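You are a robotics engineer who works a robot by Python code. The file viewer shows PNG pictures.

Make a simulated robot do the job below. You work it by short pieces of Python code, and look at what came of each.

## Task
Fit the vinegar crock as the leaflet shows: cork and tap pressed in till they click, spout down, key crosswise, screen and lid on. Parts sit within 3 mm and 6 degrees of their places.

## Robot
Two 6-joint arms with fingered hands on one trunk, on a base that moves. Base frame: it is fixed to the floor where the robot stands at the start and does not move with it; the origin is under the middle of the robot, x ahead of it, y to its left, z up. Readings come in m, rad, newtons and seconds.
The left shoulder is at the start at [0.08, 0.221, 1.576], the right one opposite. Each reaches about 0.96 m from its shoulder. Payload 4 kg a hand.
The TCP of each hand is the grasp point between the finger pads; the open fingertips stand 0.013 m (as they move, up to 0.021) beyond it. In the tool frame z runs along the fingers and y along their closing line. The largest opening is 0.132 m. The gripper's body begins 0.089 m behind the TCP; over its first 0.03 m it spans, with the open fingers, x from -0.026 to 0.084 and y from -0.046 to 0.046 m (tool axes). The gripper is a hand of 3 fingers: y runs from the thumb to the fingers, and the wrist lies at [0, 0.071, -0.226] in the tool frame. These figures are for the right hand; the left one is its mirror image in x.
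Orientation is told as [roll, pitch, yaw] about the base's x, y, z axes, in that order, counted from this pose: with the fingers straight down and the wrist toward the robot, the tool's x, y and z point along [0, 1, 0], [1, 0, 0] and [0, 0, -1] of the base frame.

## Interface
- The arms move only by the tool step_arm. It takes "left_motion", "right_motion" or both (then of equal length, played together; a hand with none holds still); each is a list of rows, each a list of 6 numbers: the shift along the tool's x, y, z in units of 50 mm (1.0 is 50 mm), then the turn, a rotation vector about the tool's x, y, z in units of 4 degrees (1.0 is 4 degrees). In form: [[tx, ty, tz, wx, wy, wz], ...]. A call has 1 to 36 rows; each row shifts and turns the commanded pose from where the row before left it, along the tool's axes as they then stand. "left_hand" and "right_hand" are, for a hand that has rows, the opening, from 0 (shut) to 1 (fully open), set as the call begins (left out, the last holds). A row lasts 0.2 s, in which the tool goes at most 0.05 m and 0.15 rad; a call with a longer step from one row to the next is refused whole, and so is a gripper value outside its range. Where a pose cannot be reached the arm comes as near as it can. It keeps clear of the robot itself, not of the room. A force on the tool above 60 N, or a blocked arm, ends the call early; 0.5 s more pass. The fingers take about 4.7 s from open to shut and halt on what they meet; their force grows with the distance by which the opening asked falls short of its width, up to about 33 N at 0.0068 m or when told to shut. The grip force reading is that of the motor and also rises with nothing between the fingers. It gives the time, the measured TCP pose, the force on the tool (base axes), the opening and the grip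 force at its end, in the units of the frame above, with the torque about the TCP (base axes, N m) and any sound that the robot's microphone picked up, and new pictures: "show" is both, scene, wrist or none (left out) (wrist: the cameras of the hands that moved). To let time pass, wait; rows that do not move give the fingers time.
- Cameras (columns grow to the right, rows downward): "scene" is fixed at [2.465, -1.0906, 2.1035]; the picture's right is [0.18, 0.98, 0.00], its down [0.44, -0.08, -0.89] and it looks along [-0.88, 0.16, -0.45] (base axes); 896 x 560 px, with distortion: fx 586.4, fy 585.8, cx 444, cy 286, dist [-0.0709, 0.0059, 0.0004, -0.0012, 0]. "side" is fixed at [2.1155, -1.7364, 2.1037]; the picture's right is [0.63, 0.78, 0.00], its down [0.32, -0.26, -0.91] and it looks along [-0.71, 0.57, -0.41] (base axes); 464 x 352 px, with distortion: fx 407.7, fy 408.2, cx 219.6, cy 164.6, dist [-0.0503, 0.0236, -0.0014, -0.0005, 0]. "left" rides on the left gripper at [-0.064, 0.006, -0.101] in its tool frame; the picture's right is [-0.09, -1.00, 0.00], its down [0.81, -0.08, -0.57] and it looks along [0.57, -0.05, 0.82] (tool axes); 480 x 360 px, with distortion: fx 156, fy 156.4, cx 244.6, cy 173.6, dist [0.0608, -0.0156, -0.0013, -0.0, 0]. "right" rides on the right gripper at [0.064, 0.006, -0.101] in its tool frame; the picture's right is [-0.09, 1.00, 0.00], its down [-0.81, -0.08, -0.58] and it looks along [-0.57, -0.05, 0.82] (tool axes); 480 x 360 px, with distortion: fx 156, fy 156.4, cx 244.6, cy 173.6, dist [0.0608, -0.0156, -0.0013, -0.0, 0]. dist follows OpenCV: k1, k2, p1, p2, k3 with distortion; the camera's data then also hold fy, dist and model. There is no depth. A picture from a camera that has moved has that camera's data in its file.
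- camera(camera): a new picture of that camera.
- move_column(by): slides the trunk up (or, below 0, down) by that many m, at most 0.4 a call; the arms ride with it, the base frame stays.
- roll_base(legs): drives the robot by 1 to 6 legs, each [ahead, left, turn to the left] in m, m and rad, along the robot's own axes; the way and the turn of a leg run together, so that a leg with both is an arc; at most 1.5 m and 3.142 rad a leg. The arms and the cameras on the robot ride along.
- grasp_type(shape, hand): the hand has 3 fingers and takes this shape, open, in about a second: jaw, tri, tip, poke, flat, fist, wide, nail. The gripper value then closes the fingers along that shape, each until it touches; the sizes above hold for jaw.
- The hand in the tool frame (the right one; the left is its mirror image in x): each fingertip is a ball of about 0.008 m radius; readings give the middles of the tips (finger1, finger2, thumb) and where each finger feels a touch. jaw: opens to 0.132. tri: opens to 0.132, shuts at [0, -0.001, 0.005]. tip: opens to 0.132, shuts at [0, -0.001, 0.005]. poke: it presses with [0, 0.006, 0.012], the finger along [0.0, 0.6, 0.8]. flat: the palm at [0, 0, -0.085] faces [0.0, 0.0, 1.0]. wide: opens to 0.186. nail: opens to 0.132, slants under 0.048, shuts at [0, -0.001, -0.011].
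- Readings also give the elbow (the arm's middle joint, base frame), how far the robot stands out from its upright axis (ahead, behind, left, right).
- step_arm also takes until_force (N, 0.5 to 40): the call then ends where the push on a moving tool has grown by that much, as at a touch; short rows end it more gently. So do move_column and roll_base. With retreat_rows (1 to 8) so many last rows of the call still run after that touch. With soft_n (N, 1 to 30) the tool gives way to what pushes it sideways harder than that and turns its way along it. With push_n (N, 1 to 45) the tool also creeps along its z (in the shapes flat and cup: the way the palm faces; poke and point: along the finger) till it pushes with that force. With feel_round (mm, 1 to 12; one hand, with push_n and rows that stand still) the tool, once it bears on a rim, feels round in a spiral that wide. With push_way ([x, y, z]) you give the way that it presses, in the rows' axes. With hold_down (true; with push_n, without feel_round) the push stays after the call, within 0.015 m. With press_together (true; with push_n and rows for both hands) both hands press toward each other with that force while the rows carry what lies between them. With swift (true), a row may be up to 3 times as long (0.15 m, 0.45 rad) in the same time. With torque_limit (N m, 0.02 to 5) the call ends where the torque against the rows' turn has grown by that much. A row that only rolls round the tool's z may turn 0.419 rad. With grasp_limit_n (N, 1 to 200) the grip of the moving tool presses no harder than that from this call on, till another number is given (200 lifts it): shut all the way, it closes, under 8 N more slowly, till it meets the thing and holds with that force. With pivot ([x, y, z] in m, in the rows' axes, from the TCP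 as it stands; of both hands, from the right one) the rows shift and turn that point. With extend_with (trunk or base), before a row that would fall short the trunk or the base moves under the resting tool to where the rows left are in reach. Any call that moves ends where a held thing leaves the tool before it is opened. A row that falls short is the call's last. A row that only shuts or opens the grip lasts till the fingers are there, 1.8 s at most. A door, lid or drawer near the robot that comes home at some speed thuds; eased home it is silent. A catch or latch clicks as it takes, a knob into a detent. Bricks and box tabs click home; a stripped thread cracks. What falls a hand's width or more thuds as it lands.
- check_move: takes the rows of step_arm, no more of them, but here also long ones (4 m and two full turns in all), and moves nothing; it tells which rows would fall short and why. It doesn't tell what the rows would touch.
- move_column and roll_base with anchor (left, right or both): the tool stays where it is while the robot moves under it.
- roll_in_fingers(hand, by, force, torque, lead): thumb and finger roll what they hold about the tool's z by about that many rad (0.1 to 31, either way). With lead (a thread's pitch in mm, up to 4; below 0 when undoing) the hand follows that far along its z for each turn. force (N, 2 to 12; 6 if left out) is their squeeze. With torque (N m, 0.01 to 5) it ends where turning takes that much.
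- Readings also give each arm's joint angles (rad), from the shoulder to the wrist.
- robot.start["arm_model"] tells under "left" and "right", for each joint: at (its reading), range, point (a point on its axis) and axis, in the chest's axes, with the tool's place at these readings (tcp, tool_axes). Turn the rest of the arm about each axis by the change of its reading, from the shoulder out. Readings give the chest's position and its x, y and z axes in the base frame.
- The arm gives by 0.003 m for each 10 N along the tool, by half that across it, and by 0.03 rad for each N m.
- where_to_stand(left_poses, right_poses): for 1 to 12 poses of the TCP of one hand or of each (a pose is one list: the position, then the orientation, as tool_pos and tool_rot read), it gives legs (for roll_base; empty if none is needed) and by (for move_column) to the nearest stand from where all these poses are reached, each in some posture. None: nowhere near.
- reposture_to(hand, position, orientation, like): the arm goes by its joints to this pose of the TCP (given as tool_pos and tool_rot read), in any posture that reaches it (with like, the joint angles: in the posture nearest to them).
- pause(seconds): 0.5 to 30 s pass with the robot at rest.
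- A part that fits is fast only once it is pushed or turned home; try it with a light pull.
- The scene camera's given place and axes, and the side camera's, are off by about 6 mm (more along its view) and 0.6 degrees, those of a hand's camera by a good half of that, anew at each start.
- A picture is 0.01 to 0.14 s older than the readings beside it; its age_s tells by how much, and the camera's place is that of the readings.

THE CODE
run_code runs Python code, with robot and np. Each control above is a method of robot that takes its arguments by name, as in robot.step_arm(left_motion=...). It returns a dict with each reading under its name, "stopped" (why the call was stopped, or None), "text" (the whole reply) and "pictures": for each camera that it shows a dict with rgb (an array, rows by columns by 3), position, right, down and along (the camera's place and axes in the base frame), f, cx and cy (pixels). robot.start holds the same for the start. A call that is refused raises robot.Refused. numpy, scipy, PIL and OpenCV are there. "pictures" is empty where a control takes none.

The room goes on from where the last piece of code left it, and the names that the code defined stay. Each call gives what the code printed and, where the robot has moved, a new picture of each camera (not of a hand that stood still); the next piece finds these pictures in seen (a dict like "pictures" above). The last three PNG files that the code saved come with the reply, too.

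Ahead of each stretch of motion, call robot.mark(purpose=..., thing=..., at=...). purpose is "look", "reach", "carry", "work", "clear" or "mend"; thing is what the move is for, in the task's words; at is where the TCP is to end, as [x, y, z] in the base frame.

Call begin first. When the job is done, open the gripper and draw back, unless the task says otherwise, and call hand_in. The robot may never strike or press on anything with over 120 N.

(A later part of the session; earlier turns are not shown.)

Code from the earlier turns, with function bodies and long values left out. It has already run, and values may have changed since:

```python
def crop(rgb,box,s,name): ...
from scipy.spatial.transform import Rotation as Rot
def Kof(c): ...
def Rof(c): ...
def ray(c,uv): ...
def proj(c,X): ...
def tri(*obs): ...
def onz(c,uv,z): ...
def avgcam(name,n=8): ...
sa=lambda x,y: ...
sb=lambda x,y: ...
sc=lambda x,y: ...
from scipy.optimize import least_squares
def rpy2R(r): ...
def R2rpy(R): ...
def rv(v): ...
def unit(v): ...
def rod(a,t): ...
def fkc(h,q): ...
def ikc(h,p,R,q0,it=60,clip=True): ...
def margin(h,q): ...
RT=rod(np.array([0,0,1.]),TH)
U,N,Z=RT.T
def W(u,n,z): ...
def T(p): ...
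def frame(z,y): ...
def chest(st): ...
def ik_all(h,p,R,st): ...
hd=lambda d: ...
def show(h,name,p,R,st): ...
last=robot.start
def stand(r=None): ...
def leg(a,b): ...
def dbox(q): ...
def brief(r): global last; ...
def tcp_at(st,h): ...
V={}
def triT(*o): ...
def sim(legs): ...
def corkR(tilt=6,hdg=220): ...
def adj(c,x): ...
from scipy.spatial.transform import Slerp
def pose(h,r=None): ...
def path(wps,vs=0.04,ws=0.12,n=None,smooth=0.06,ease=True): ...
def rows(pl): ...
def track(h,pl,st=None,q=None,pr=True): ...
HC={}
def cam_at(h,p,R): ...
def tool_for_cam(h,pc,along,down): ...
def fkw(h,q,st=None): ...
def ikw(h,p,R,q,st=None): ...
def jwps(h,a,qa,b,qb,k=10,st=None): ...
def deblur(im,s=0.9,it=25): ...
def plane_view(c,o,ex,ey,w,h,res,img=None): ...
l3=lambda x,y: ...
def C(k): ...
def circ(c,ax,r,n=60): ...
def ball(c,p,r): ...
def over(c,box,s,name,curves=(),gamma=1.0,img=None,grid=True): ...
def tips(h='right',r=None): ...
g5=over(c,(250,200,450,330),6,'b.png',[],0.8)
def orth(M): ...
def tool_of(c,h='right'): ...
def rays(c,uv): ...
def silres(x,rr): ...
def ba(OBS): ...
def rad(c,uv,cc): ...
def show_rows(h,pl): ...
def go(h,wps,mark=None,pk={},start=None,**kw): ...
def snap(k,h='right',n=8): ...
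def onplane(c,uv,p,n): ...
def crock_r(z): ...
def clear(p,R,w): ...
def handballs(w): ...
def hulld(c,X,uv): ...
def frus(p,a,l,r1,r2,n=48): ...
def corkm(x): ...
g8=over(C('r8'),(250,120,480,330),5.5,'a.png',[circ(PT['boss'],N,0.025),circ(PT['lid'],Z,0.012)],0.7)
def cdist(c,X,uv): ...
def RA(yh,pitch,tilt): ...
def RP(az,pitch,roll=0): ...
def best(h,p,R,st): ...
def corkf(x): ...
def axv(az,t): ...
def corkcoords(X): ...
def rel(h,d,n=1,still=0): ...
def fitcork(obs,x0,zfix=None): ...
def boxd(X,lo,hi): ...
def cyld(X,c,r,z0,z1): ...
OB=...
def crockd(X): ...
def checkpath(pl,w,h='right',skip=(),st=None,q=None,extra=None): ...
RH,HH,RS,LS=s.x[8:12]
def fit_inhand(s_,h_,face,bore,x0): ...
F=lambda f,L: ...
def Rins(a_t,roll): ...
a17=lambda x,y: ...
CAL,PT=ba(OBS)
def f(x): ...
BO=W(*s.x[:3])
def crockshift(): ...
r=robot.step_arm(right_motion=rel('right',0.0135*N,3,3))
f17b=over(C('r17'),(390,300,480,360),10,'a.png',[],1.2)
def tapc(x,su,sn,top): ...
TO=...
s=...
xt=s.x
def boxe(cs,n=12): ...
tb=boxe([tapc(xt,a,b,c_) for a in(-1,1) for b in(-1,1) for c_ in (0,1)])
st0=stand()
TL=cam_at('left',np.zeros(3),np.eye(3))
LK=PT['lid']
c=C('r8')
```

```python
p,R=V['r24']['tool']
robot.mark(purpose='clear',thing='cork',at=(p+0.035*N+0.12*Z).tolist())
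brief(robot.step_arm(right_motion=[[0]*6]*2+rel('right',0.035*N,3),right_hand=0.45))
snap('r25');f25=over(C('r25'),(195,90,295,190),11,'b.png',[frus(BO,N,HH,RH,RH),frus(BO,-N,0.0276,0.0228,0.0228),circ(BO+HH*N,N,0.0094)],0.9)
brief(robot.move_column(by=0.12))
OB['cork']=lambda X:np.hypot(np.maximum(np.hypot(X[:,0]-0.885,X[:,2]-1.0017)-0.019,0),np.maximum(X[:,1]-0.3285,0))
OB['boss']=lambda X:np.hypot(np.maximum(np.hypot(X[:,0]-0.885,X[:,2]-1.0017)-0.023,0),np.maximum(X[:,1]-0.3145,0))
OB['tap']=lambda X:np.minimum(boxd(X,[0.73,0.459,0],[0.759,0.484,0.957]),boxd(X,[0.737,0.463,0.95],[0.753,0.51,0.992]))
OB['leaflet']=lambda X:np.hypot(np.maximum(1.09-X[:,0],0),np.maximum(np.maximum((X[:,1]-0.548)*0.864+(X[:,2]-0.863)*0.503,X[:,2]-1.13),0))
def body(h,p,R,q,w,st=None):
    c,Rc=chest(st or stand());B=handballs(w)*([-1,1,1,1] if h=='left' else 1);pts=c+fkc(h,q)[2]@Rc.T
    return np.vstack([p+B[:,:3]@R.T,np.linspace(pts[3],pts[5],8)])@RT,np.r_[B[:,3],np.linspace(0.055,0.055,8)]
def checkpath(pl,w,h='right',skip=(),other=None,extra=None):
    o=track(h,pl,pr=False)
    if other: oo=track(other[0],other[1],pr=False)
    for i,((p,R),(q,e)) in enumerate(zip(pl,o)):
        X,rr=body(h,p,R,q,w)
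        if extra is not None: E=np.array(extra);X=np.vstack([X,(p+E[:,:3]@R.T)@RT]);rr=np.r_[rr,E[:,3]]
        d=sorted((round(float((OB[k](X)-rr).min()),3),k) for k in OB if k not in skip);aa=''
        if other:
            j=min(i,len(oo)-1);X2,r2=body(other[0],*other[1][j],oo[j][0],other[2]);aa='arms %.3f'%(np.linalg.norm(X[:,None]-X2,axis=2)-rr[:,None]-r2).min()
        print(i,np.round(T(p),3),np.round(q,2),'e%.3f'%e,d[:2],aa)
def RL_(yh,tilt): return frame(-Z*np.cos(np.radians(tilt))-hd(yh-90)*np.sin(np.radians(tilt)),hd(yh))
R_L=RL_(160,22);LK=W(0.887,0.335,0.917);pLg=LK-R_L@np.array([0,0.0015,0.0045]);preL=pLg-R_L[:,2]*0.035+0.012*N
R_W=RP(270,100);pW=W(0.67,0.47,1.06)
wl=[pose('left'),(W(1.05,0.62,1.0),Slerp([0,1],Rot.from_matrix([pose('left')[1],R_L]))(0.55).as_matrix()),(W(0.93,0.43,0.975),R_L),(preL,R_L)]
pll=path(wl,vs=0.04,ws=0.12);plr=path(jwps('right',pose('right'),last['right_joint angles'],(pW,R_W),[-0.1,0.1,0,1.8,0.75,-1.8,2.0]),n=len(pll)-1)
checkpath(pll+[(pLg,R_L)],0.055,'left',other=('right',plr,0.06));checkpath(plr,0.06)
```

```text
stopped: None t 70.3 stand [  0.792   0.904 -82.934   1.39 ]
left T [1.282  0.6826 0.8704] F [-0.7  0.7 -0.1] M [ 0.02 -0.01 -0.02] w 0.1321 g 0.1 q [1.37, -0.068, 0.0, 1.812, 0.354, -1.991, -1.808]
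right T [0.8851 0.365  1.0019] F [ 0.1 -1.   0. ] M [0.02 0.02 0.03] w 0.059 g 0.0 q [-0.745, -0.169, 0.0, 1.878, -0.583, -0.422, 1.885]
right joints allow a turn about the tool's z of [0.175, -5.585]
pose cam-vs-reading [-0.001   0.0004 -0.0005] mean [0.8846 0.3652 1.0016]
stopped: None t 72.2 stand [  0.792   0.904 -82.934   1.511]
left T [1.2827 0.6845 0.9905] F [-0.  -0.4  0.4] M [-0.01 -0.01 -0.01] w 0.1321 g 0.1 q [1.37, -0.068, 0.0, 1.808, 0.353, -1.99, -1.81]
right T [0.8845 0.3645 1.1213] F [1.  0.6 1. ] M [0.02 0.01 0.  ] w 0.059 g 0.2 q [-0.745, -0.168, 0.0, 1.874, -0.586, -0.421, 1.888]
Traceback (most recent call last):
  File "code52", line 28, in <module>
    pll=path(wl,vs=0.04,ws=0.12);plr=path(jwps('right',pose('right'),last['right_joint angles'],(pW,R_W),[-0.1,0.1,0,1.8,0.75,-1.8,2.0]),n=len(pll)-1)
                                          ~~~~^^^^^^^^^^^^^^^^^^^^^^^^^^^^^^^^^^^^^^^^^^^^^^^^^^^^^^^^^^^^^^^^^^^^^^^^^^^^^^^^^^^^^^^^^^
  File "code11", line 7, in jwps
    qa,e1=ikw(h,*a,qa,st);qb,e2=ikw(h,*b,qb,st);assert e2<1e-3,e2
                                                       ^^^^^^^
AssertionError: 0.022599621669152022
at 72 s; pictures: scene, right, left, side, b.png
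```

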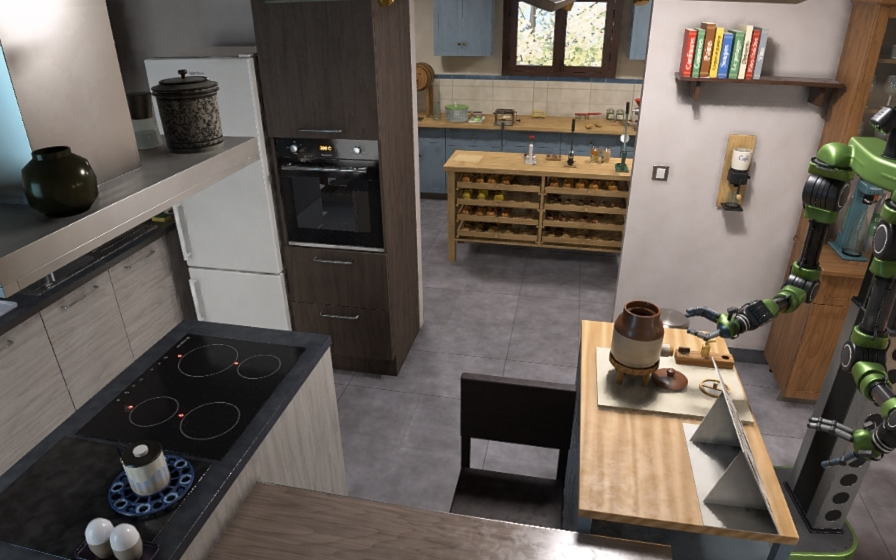

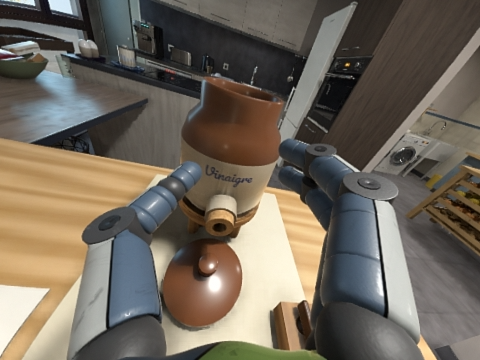

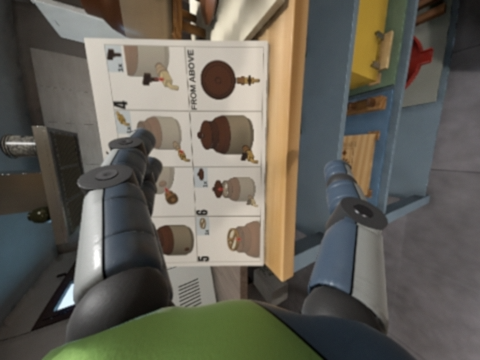

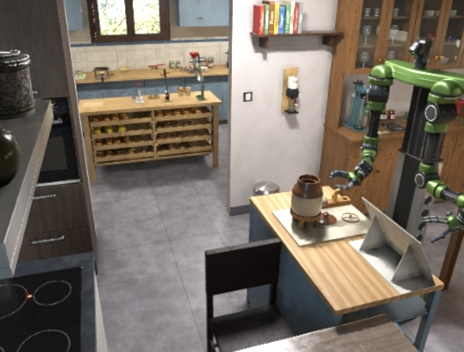

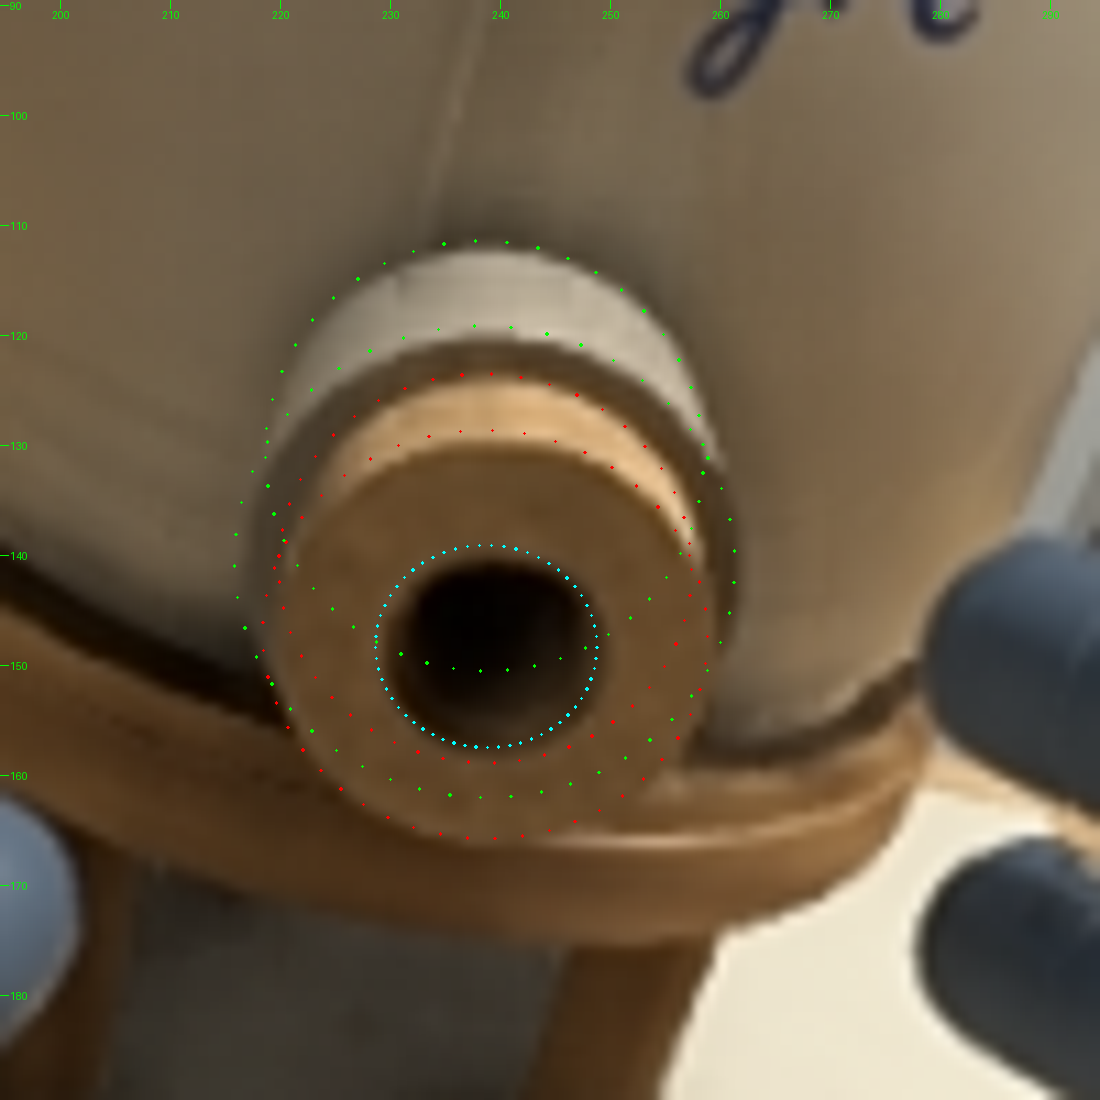

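```python
snap('r26')
R_W=RP(270,90);pW=W(0.68,0.46,1.04)
wl=[pose('left'),(W(1.05,0.62,1.0),Slerp([0,1],Rot.from_matrix([pose('left')[1],R_L]))(0.55).as_matrix()),(W(0.93,0.43,0.975),R_L),(preL,R_L)]
pll=path(wl,vs=0.04,ws=0.12);plr=path(jwps('right',pose('right'),last['right_joint angles'],(pW,R_W),[-0.1,0.1,0,1.8,0.75,-1.8,2.0]),n=len(pll)-1)
checkpath(pll+[(pLg,R_L)],0.055,'left',other=('right',plr,0.06));checkpath(plr,0.06)
print(np.abs(np.linalg.norm(np.array(rows(plr))[:,3:],axis=1)).max()*4)
f26=over(C('r26'),(170,60,310,160),8,'b.png',[circ(PT['crock'],Z,0.06),circ(PT['crock'],Z,0.052)],0.7)
```

```text
pose cam-vs-reading [0.0015 0.001  0.0003] mean [0.8852 0.365  1.1215]
0 [1.283 0.685 0.991] [ 1.37 -0.07  0.    1.8   0.35 -1.99 -1.8 ] e0.000 [(0.128, 'table'), (0.166, 'leaflet')] arms 0.225
1 [1.27  0.681 0.991] [ 1.34 -0.1   0.    1.85  0.34 -1.97 -1.83] e0.000 [(0.126, 'table'), (0.163, 'leaflet')] arms 0.222
2 [1.241 0.673 0.992] [ 1.29 -0.18  0.    1.95  0.32 -1.91 -1.87] e0.000 [(0.121, 'table'), (0.157, 'leaflet')] arms 0.215
3 [1.213 0.665 0.993] [ 1.22 -0.26  0.    2.05  0.3  -1.85 -1.91] e0.000 [(0.117, 'table'), (0.15, 'leaflet')] arms 0.209
4 [1.184 0.657 0.995] [ 1.13 -0.34  0.    2.13  0.27 -1.78 -1.93] e0.000 [(0.113, 'table'), (0.144, 'leaflet')] arms 0.206
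5 [1.155 0.649 0.996] [ 1.02 -0.42  0.    2.21  0.23 -1.69 -1.92] e0.000 [(0.111, 'table'), (0.139, 'leaflet')] arms 0.209
6 [1.127 0.641 0.997] [ 0.89 -0.5   0.    2.28  0.18 -1.59 -1.89] e0.000 [(0.109, 'table'), (0.133, 'leaflet')] arms 0.220
7 [1.098 0.633 0.998] [ 0.71 -0.57  0.    2.33  0.11 -1.5  -1.82] e0.000 [(0.107, 'table'), (0.117, 'mat')] arms 0.244
8 [1.071 0.622 0.998] [ 0.49 -0.61  0.    2.36  0.01 -1.42 -1.7 ] e0.000 [(0.105, 'mat'), (0.106, 'table')] arms 0.260
9 [1.047 0.606 0.998] [ 0.24 -0.61  0.    2.37 -0.12 -1.4  -1.54] e0.000 [(0.095, 'mat'), (0.101, 'leaflet')] arms 0.240
10 [1.027 0.582 0.995] [ 0.03 -0.55  0.    2.34 -0.25 -1.42 -1.42] e0.000 [(0.083, 'leaflet'), (0.092, 'mat')] arms 0.220
11 [1.008 0.554 0.991] [-0.14 -0.47  0.    2.29 -0.36 -1.46 -1.37] e0.000 [(0.068, 'leaflet'), (0.091, 'mat')] arms 0.200
12 [0.99  0.525 0.988] [-0.26 -0.38  0.    2.22 -0.45 -1.49 -1.36] e0.000 [(0.056, 'leaflet'), (0.09, 'mat')] arms 0.179
13 [0.972 0.497 0.984] [-0.35 -0.29  0.    2.14 -0.54 -1.51 -1.38] e0.000 [(0.051, 'leaflet'), (0.075, 'screen')] arms 0.158
14 [0.954 0.468 0.98 ] [-0.42 -0.2   0.    2.05 -0.61 -1.51 -1.41] e0.000 [(0.058, 'leaflet'), (0.062, 'screen')] arms 0.130
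15 [0.936 0.439 0.975] [-0.47 -0.11  0.    1.94 -0.67 -1.5  -1.43] e0.000 [(0.057, 'screen'), (0.077, 'leaflet')] arms 0.107
16 [0.919 0.408 0.967] [-0.5  -0.02  0.    1.82 -0.7  -1.48 -1.44] e0.000 [(0.058, 'lid'), (0.065, 'screen')] arms 0.092
17 [0.901 0.375 0.958] [-0.52  0.07  0.    1.69 -0.72 -1.45 -1.41] e0.000 [(0.038, 'lid'), (0.047, 'cork')] arms 0.075
18 [0.893 0.36  0.954] [-0.52  0.12  0.    1.62 -0.72 -1.44 -1.39] e0.000 [(0.029, 'lid'), (0.039, 'cork')] arms 0.069
19 [0.889 0.336 0.921] [-0.51  0.18  0.    1.44 -0.73 -1.34 -1.33] e0.000 [(0.004, 'lid'), (0.014, 'cork')] arms 0.053
0 [0.884 0.364 1.121] [-0.74 -0.16  0.    1.87 -0.57 -0.42  1.88] e0.000 [(0.073, 'crock'), (0.09, 'cork')] 
1 [0.876 0.36  1.116] [-0.72 -0.16  0.    1.87 -0.54 -0.45  1.88] e0.000 [(0.065, 'crock'), (0.082, 'cork')] 
2 [0.856 0.352 1.104] [-0.69 -0.16  0.    1.89 -0.48 -0.52  1.88] e0.000 [(0.052, 'crock'), (0.064, 'cork')] 
3 [0.837 0.345 1.092] [-0.65 -0.15  0.    1.9  -0.42 -0.59  1.89] e0.000 [(0.043, 'crock'), (0.051, 'cork')] 
4 [0.819 0.34  1.08 ] [-0.62 -0.15  0.    1.91 -0.36 -0.66  1.89] e0.000 [(0.04, 'crock'), (0.042, 'cork')] 
5 [0.801 0.337 1.068] [-0.58 -0.14  0.    1.92 -0.29 -0.73  1.9 ] e0.000 [(0.038, 'cork'), (0.04, 'boss')] 
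6 [0.785 0.337 1.056] [-0.54 -0.13  0.    1.93 -0.22 -0.81  1.9 ] e0.000 [(0.039, 'cork'), (0.041, 'boss')] 
7 [0.771 0.339 1.045] [-0.49 -0.13  0.    1.95 -0.15 -0.89  1.9 ] e0.000 [(0.045, 'cork'), (0.046, 'boss')] 
8 [0.757 0.344 1.035] [-0.45 -0.12  0.    1.96 -0.08 -0.97  1.91] e0.000 [(0.052, 'cork'), (0.055, 'boss')] 
9 [0.746 0.35  1.026] [-0.41 -0.11  0.    1.97 -0.01 -1.05  1.91] e0.000 [(0.061, 'cork'), (0.065, 'boss')] 
10 [0.735 0.358 1.019] [-0.36 -0.1   0.    1.99  0.07 -1.14  1.92] e0.000 [(0.066, 'key'), (0.07, 'cork')] 
11 [0.727 0.368 1.014] [-0.32 -0.1   0.    2.    0.15 -1.23  1.92] e0.000 [(0.057, 'key'), (0.08, 'cork')] 
12 [0.719 0.379 1.01 ] [-0.27 -0.09  0.    2.02  0.23 -1.32  1.93] e0.000 [(0.051, 'key'), (0.079, 'tap')] 
13 [0.712 0.391 1.01 ] [-0.21 -0.08  0.    2.03  0.31 -1.41  1.93] e0.000 [(0.051, 'key'), (0.067, 'tap')] 
14 [0.706 0.405 1.012] [-0.16 -0.07  0.    2.05  0.4  -1.52  1.94] e0.000 [(0.054, 'key'), (0.055, 'tap')] 
15 [0.699 0.42  1.017] [-0.1  -0.06  0.    2.07  0.5  -1.62  1.94] e0.000 [(0.043, 'tap'), (0.061, 'key')] 
16 [0.692 0.436 1.025] [-0.05 -0.05  0.    2.08  0.59 -1.73  1.95] e0.000 [(0.032, 'tap'), (0.071, 'key')] 
17 [0.684 0.452 1.035] [ 0.01 -0.04  0.    2.1   0.7  -1.85  1.96] e0.000 [(0.034, 'tap'), (0.087, 'key')] 
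18 [0.68 0.46 1.04] [ 0.04 -0.04  0.    2.1   0.74 -1.9   1.96] e0.000 [(0.04, 'tap'), (0.096, 'key')] 
5.83331599564675
at 72 s; pictures: b.png
```

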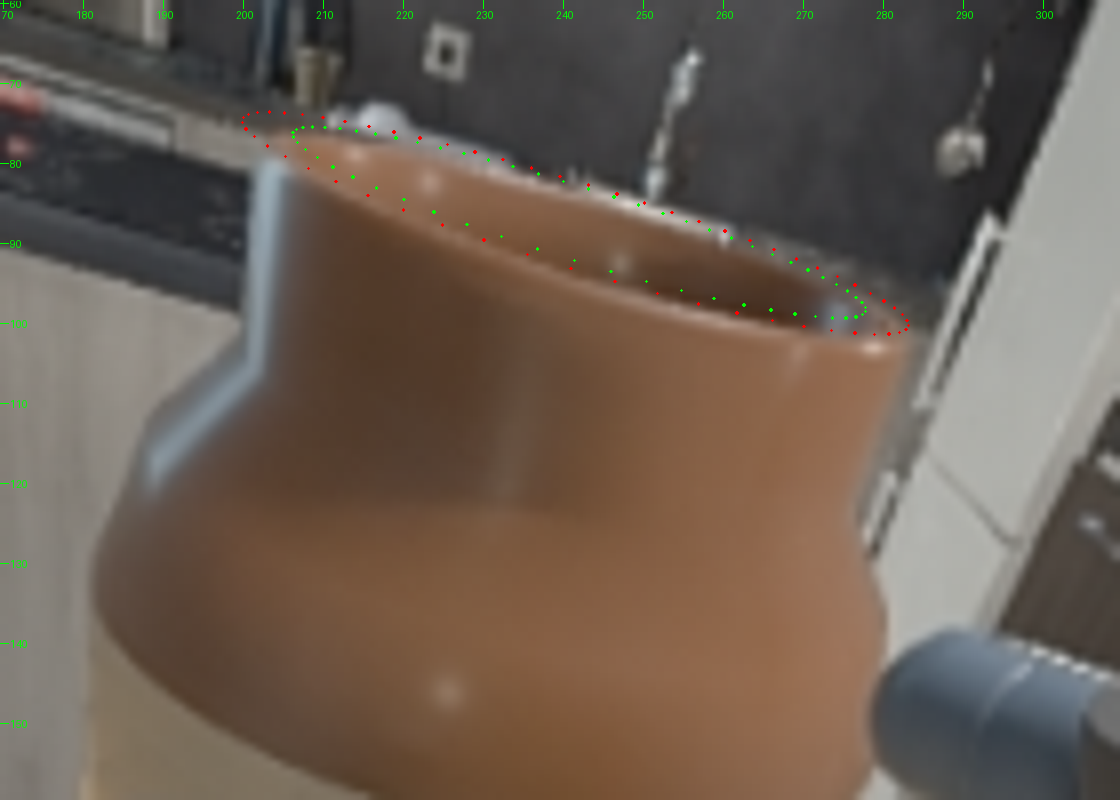

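```python
pW=W(0.69,0.46,1.04)
wl=[pose('left'),(W(1.06,0.59,1.0),Slerp([0,1],Rot.from_matrix([pose('left')[1],R_L]))(0.55).as_matrix()),(W(0.93,0.44,0.975),R_L),(preL,R_L)]
pll=path(wl,vs=0.04,ws=0.12);plr=path([pose('right'),(W(0.775,0.385,1.06),Slerp([0,1],Rot.from_matrix([pose('right')[1],R_W]))(0.5).as_matrix()),(pW,R_W)],n=len(pll)-1,smooth=0.15)
show_rows('right',plr);show_rows('left',pll)
def minclear(h,pl,w,skip=()):
    o=track(h,pl,pr=False);return min((round(float((OB[k](X)-rr).min()),3),k) for X,rr in [body(h,p,R,q,w) for (p,R),(q,e) in zip(pl,o)] for k in OB if k not in skip)
m1,m2=minclear('left',pll,0.07),minclear('right',plr,0.06);print(m1,m2)
ck=robot.check_move(right_motion=rows(plr),left_motion=rows(pll))['text'];print(ck)
if 'fall short' not in ck and min(m1[0],m2[0])>0.02:
    robot.mark(purpose='reach',thing='lid',at=pLg.tolist())
    brief(robot.step_arm(right_motion=rows(plr),left_motion=rows(pll),left_hand=0.4,right_hand=0.4))
    snap('l27','left');snap('r27');c=C('l27');p,R=V['l27']['tool'];print(T(preL))
    knob=lambda k:[frus(k-0.006*Z,Z,0.013,0.0147,0.0147),circ(k-0.029*Z,Z,0.063)]
    fl27=over(c,(170,110,320,230),8,'a.png',knob(LK)+[ball(c,p+R@np.array(t),0.008) for t in last['left_fingertips']],0.7)
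    f27=over(C('r27'),(130,80,290,220),8,'b.png',[tb],0.7)
```

```text
18 rows; max err 0.0001 min margin 0.13 max dq [0.05 0.02 0.   0.05 0.14 0.1  0.06] q end [ 0.01 -0.03  0.    2.1   0.73 -1.88  1.98]
18 rows; max err 0.0001 min margin 0.02 max dq [0.21 0.1  0.   0.14 0.12 0.09 0.11] q end [-0.52  0.12  0.    1.62 -0.72 -1.44 -1.39]
(0.034, 'lid') (0.037, 'tap')
left hand would fall short: row 6, 7, 8, 9, 10, 11, 12, 13, 14, 15 (row 6: the arm would meet the robot's body; short by 0.023 m and 0.087 rad; the last pose is in reach with the trunk moved by -0.1 m; with extend_with the robot looks for a place from which the rows are in reach)
left fingertips at the last pose, as now bent (base frame): [[0.914, 0.051, 0.944], [0.899, 0.035, 0.953], [1.017, -0.057, 0.95]]
right fingertips at the last pose, as now bent (base frame): [[0.775, 0.168, 1.033], [0.784, 0.19, 1.034], [0.85, 0.15, 1.035]]
at 72 s; pictures: scene, side
```

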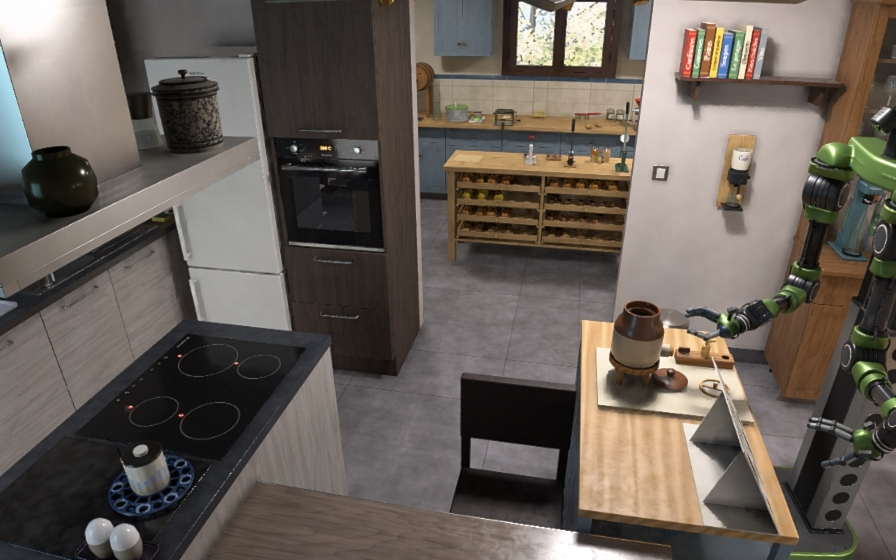

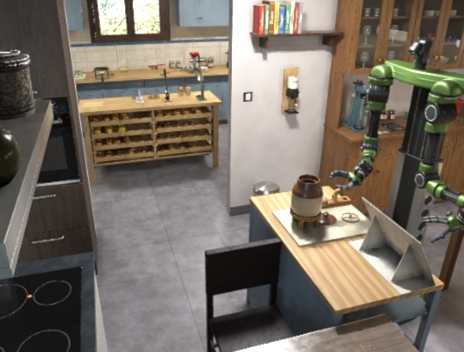

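```python
SL=Slerp([0,1],Rot.from_matrix([pose('left')[1],R_L]))
for via,fr in [((1.16,0.56,1.06),0.35),((1.18,0.55,1.08),0.3),((1.2,0.54,1.1),0.3)]:
    wl=[pose('left'),(W(*via),SL(fr).as_matrix()),(W(0.98,0.49,via[2]-0.04),SL(0.8).as_matrix()),(W(0.915,0.41,0.975),R_L),(preL,R_L)]
    pll=path(wl,vs=0.04,ws=0.12);show_rows('left',pll);ck=robot.check_move(left_motion=rows(pll))['text'];print(via,minclear('left',pll,0.09),min(q[1] for q,e in track('left',pll,pr=False)),ck[:150])
```

```text
17 rows; max err 0.0000 min margin 0.02 max dq [0.16 0.09 0.   0.15 0.11 0.06 0.05] q end [-0.52  0.12  0.    1.62 -0.72 -1.44 -1.39]
(1.16, 0.56, 1.06) (0.03, 'leaflet') -0.3217153418574161 left hand would fall short: row 14, 15, 16, 17 (row 14: the arm would meet the other arm; short by 0.012 m and 0.035 rad; the last pose is in reach wi
18 rows; max err 0.0000 min margin 0.02 max dq [0.15 0.09 0.   0.15 0.11 0.06 0.04] q end [-0.52  0.12  0.    1.62 -0.72 -1.44 -1.39]
(1.18, 0.55, 1.08) (0.036, 'leaflet') -0.28285765785118167 left hand would fall short: row 15, 16, 17, 18 (row 15: the arm would meet the other arm; short by 0.02 m and 0.052 rad; the last pose is in reach wit
19 rows; max err 0.0000 min margin 0.02 max dq [0.16 0.08 0.   0.15 0.11 0.06 0.04] q end [-0.52  0.12  0.    1.62 -0.72 -1.44 -1.39]
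(1.2, 0.54, 1.1) (0.037, 'lid') -0.24521246527952473 left hand would fall short: row 16, 17, 18, 19 (row 16: the arm would meet the other arm; short by 0.026 m and 0.07 rad; the last pose is in reach wit
at 72 s; pictures: scene, side
```

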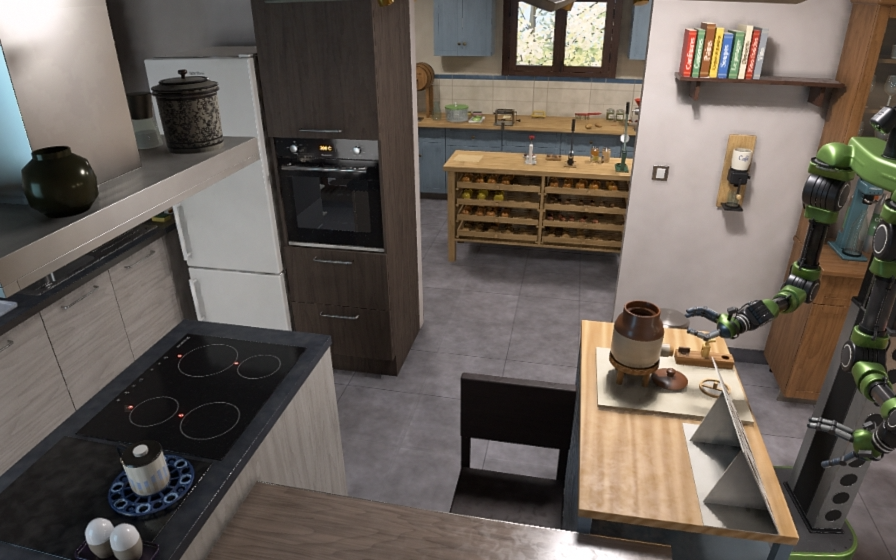

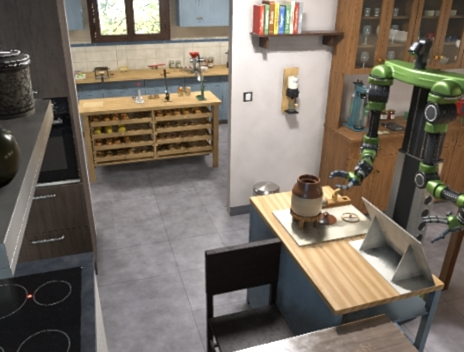

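```python
via,fr=(1.18,0.555,1.08),0.3
wl=[pose('left'),(W(*via),SL(fr).as_matrix()),(W(0.98,0.495,via[2]-0.04),SL(0.8).as_matrix()),(W(0.915,0.41,0.975),R_L),(preL,R_L)]
pll=path(wl,vs=0.04,ws=0.12);rl=rows(pll)
plr=path([pose('right'),(W(0.775,0.385,1.06),Slerp([0,1],Rot.from_matrix([pose('right')[1],R_W]))(0.5).as_matrix()),(pW,R_W)],n=13,smooth=0.15);rr_=rows(plr);rr_+=[[0]*6]*(len(rl)-13)
print(minclear('left',pll[:13],0.12),minclear('right',plr,0.06))
ck=robot.check_move(right_motion=rr_,left_motion=rl)['text'];print(ck)
robot.mark(purpose='reach',thing='lid',at=pLg.tolist());ok=False
if 'fall short' not in ck:
    brief(robot.step_arm(right_motion=rr_,left_motion=rl,left_hand=0.4,right_hand=0.4));ok=True
elif 'fall short' not in robot.check_move(right_motion=rr_[:13],left_motion=rl[:13])['text']:
    brief(robot.step_arm(right_motion=rr_[:13],left_motion=rl[:13],left_hand=0.4,right_hand=0.4))
    ck=robot.check_move(left_motion=rl[13:])['text'];print(ck)
    if 'fall short' not in ck and not last['stopped']: brief(robot.step_arm(left_motion=rl[13:]));ok=True
if ok:
    snap('l27','left');snap('r27');c=C('l27');p,R=V['l27']['tool'];print(T(preL))
    knob=lambda k:[frus(k-0.006*Z,Z,0.013,0.0147,0.0147),circ(k-0.029*Z,Z,0.063)]
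    fl27=over(c,(170,110,320,230),8,'a.png',knob(LK)+[ball(c,p+R@np.array(t),0.008) for t in last['left_fingertips']],0.7)
    f27=over(C('r27'),(130,80,290,220),8,'b.png',[tb],0.7)
```

```text
(0.03, 'leaflet') (0.037, 'tap')
every row is in reach
left fingertips at the last pose, as now bent (base frame): [[0.914, 0.052, 0.944], [0.899, 0.035, 0.953], [1.017, -0.057, 0.95]]
right fingertips at the last pose, as now bent (base frame): [[0.775, 0.168, 1.034], [0.784, 0.19, 1.034], [0.85, 0.15, 1.036]]
stopped: None t 77.2 stand [  0.792   0.904 -82.934   1.509]
left T [0.892  0.3587 0.9554] F [-0.8 -1.1  0.4] M [-0.03  0.01  0.  ] w 0.053 g 0.0 q [-0.522, 0.113, 0.0, 1.634, -0.724, -1.443, -1.398]
right T [0.6898 0.4603 1.0409] F [ 0.3 -0.8  0.2] M [0.02 0.03 0.03] w 0.0516 g 0.0 q [0.01, -0.049, 0.0, 2.124, 0.731, -1.874, 1.981]
left joints allow a turn about the tool's z of [1.396, -1.047]
right joints allow a turn about the tool's z of [1.047, -0.175]
pose cam-vs-reading [ 0.002  -0.0026 -0.0006] mean [0.893  0.3574 0.9551]
pose cam-vs-reading [ 0.     -0.0002 -0.0002] mean [0.6898 0.4602 1.0408]
[0.8935 0.3604 0.9536]
at 77 s; pictures: scene, right, left, side, a.png, b.png
```

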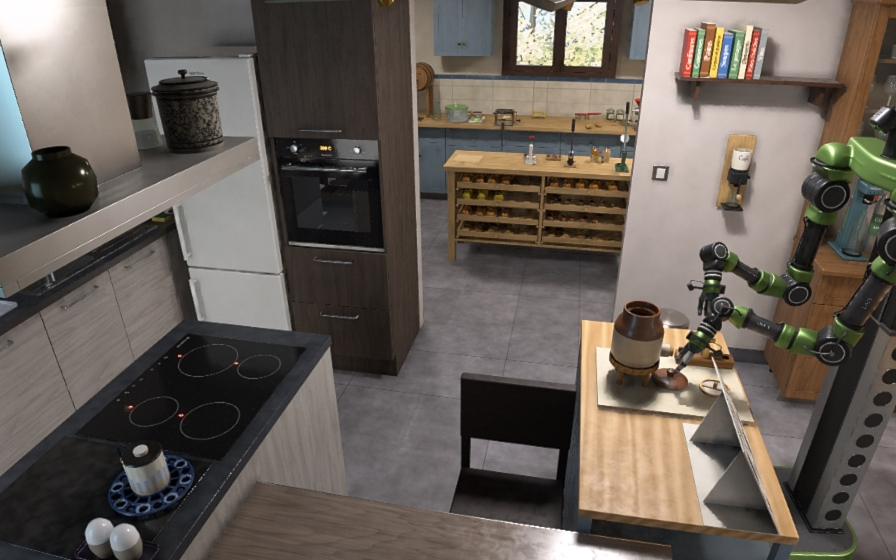

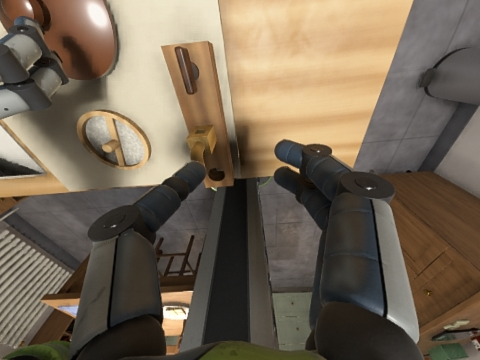

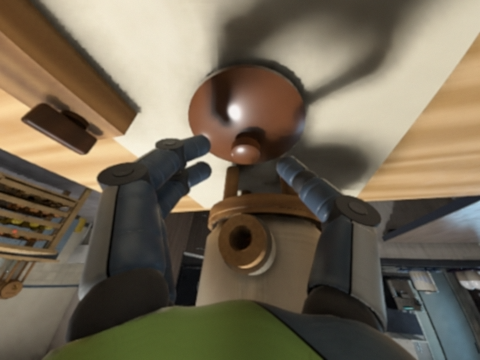

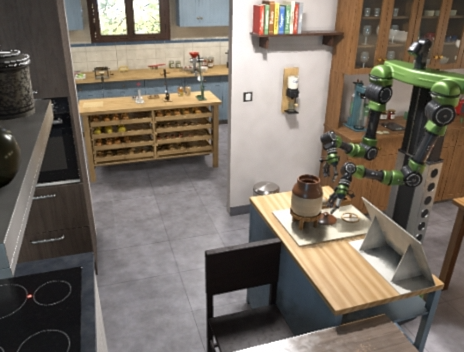

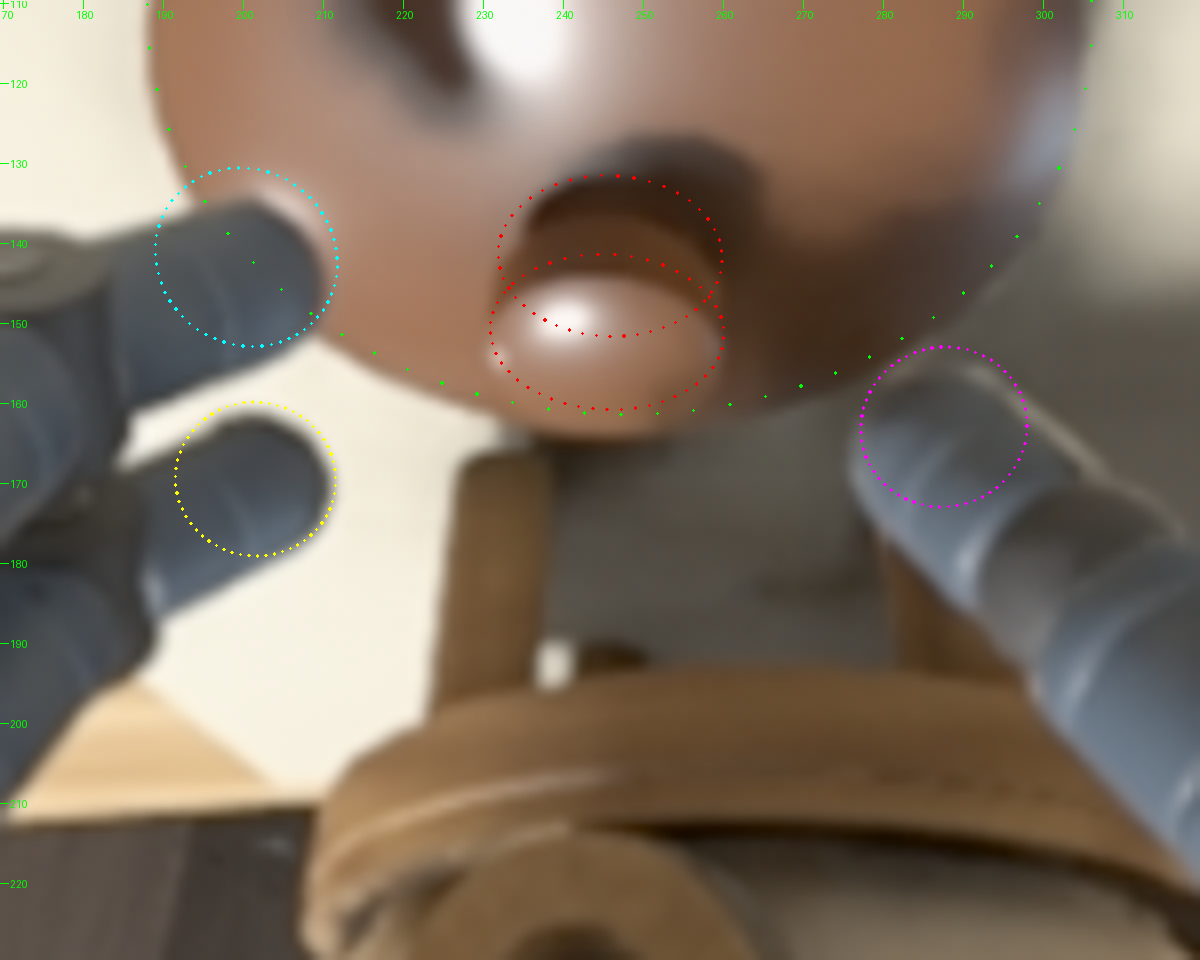

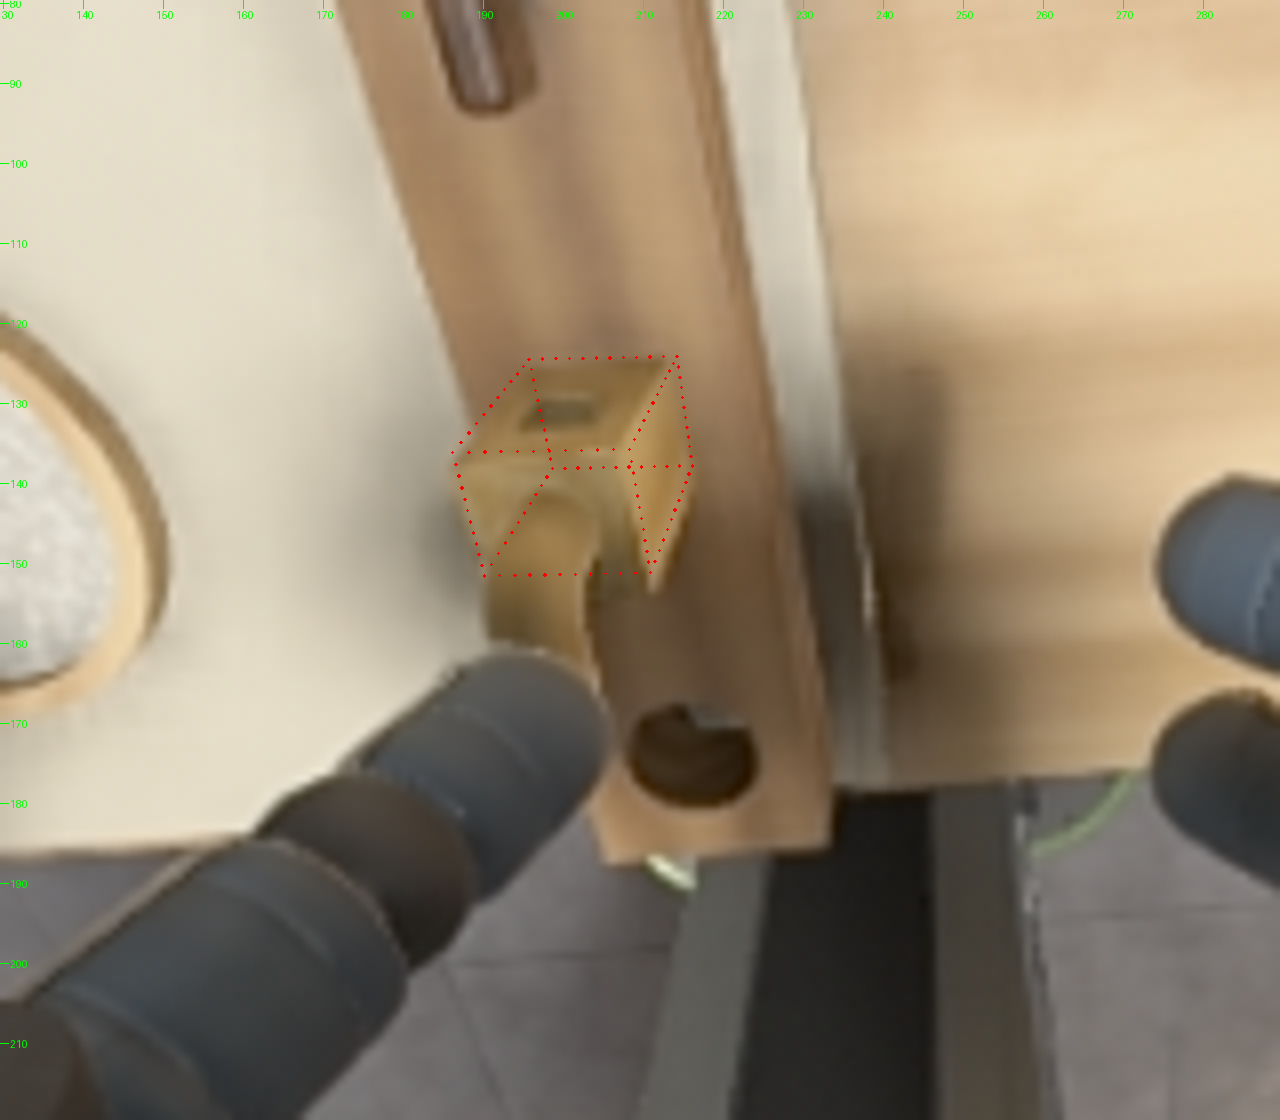

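```python
r=go('left',[(pLg,R_L)],('reach','lid'),dict(vs=0.014),start=V['l27']['tool'],hand=0.33)
snap('l28','left');p,R=V['l28']['tool'];print(T(pLg),[T(p+R@np.array(t)) for t in last['left_fingertips']])
c=V['l28'];fl28=over(c,(170,110,320,230),8,'a.png',knob(LK)+[ball(c,p+R@np.array(t),0.008) for t in last['left_fingertips']],0.7)
```

```text
stopped: None t 78.6 stand [  0.792   0.904 -82.934   1.509]
left T [0.8896 0.3384 0.9206] F [0.5 0.  0.8] M [ 0.05  0.   -0.01] w 0.0436 g 0.1 q [-0.51, 0.166, 0.0, 1.468, -0.735, -1.351, -1.332]
right T [0.6899 0.4601 1.0405] F [-0.3 -0.   0. ] M [ 0.   -0.01 -0.04] w 0.0516 g 0.0 q [0.009, -0.049, 0.0, 2.124, 0.731, -1.874, 1.981]
left_touch [[-0.0162, 0.0287, 0.0146], None, None]
left joints allow a turn about the tool's z of [1.396, -4.712]
pose cam-vs-reading [-0.0004 -0.0021 -0.0002] mean [0.8894 0.3373 0.9205]
[0.889  0.3361 0.9212] [array([0.8652, 0.3561, 0.9109]), array([0.8562, 0.3351, 0.9203]), array([0.9171, 0.3253, 0.9174])]
at 79 s; pictures: scene, left, side, a.png
```

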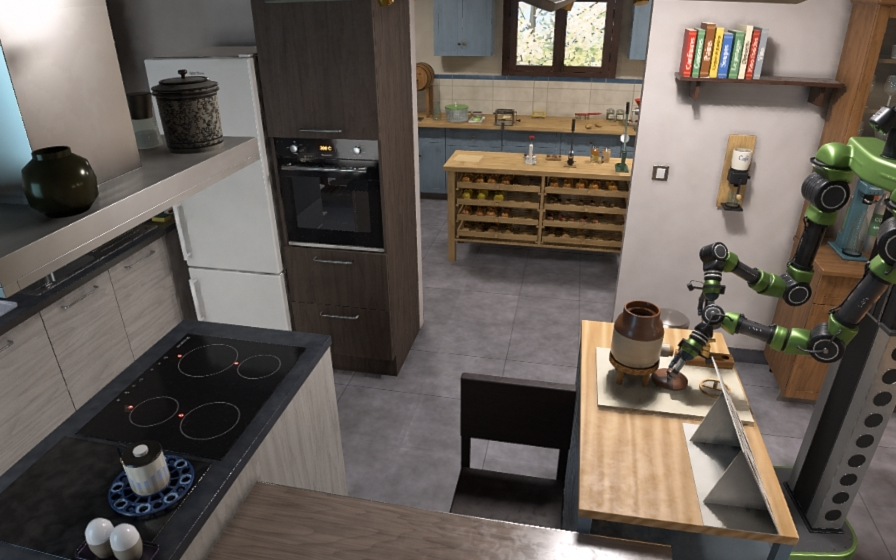

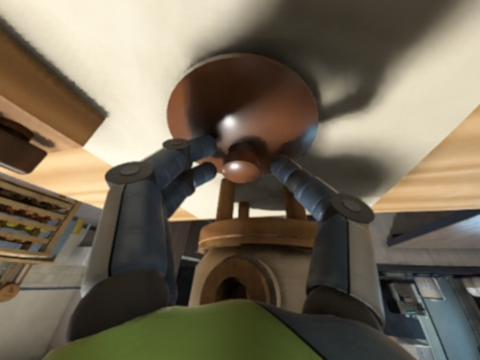

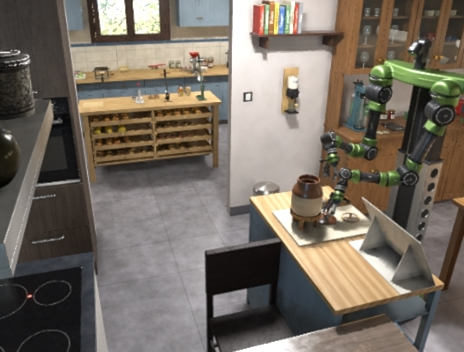

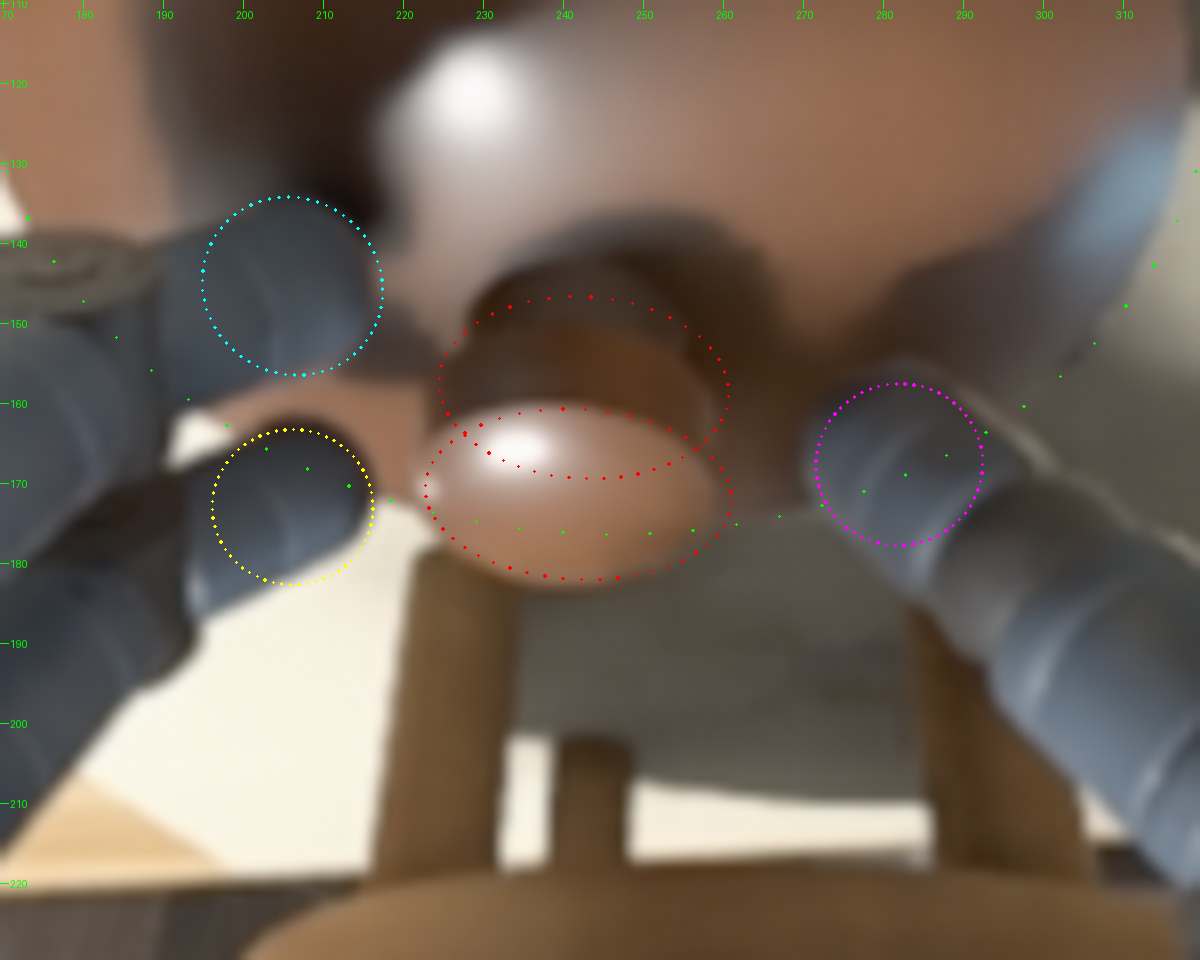

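```python
R_L=RL_(160,19);rw=rows(path([(p,R),(p+W(-0.0003,-0.001,0.0012),R_L)],n=2))+[[0]*6]*3
r=robot.step_arm(left_motion=rw,left_hand=0.05,grasp_limit_n=20);brief(r);print(r['left_fingertips'])
snap('l29','left');p,R=V['l29']['tool']
c=V['l29'];fl29=over(c,(150,40,340,200),6.5,'a.png',knob(LK),0.7)
```

```text
stopped: None t 79.9 stand [  0.792   0.904 -82.934   1.509]
left T [0.8897 0.3374 0.9193] F [-0.7 -0.7 -0.1] M [0.03 0.06 0.  ] w 0.024 g 14.0 q [-0.508, 0.197, 0.0, 1.438, -0.721, -1.391, -1.368]
right T [0.69   0.4604 1.0407] F [-0.2  0.9  0.5] M [-0.01 -0.    0.01] w 0.0516 g 0.0 q [0.009, -0.049, 0.0, 2.124, 0.731, -1.874, 1.981]
left_mean force [-0.44, -0.07, 1.37]
left_touch [[-0.0098, 0.0148, 0.0067], [0.0093, 0.0154, 0.0046], [0.0002, -0.0128, 0.0035]]
right_mean force [-0.08, 0.19, 0.15]
left joints allow a turn about the tool's z of [1.396, -4.712]
[[-0.0123, 0.0196, 0.0044], [0.0122, 0.0199, 0.0056], [0.0, -0.0187, 0.0035]]
pose cam-vs-reading [-0.0009 -0.0009  0.0005] mean [0.8892 0.337  0.9195]
at 80 s; pictures: scene, left, side, a.png
```

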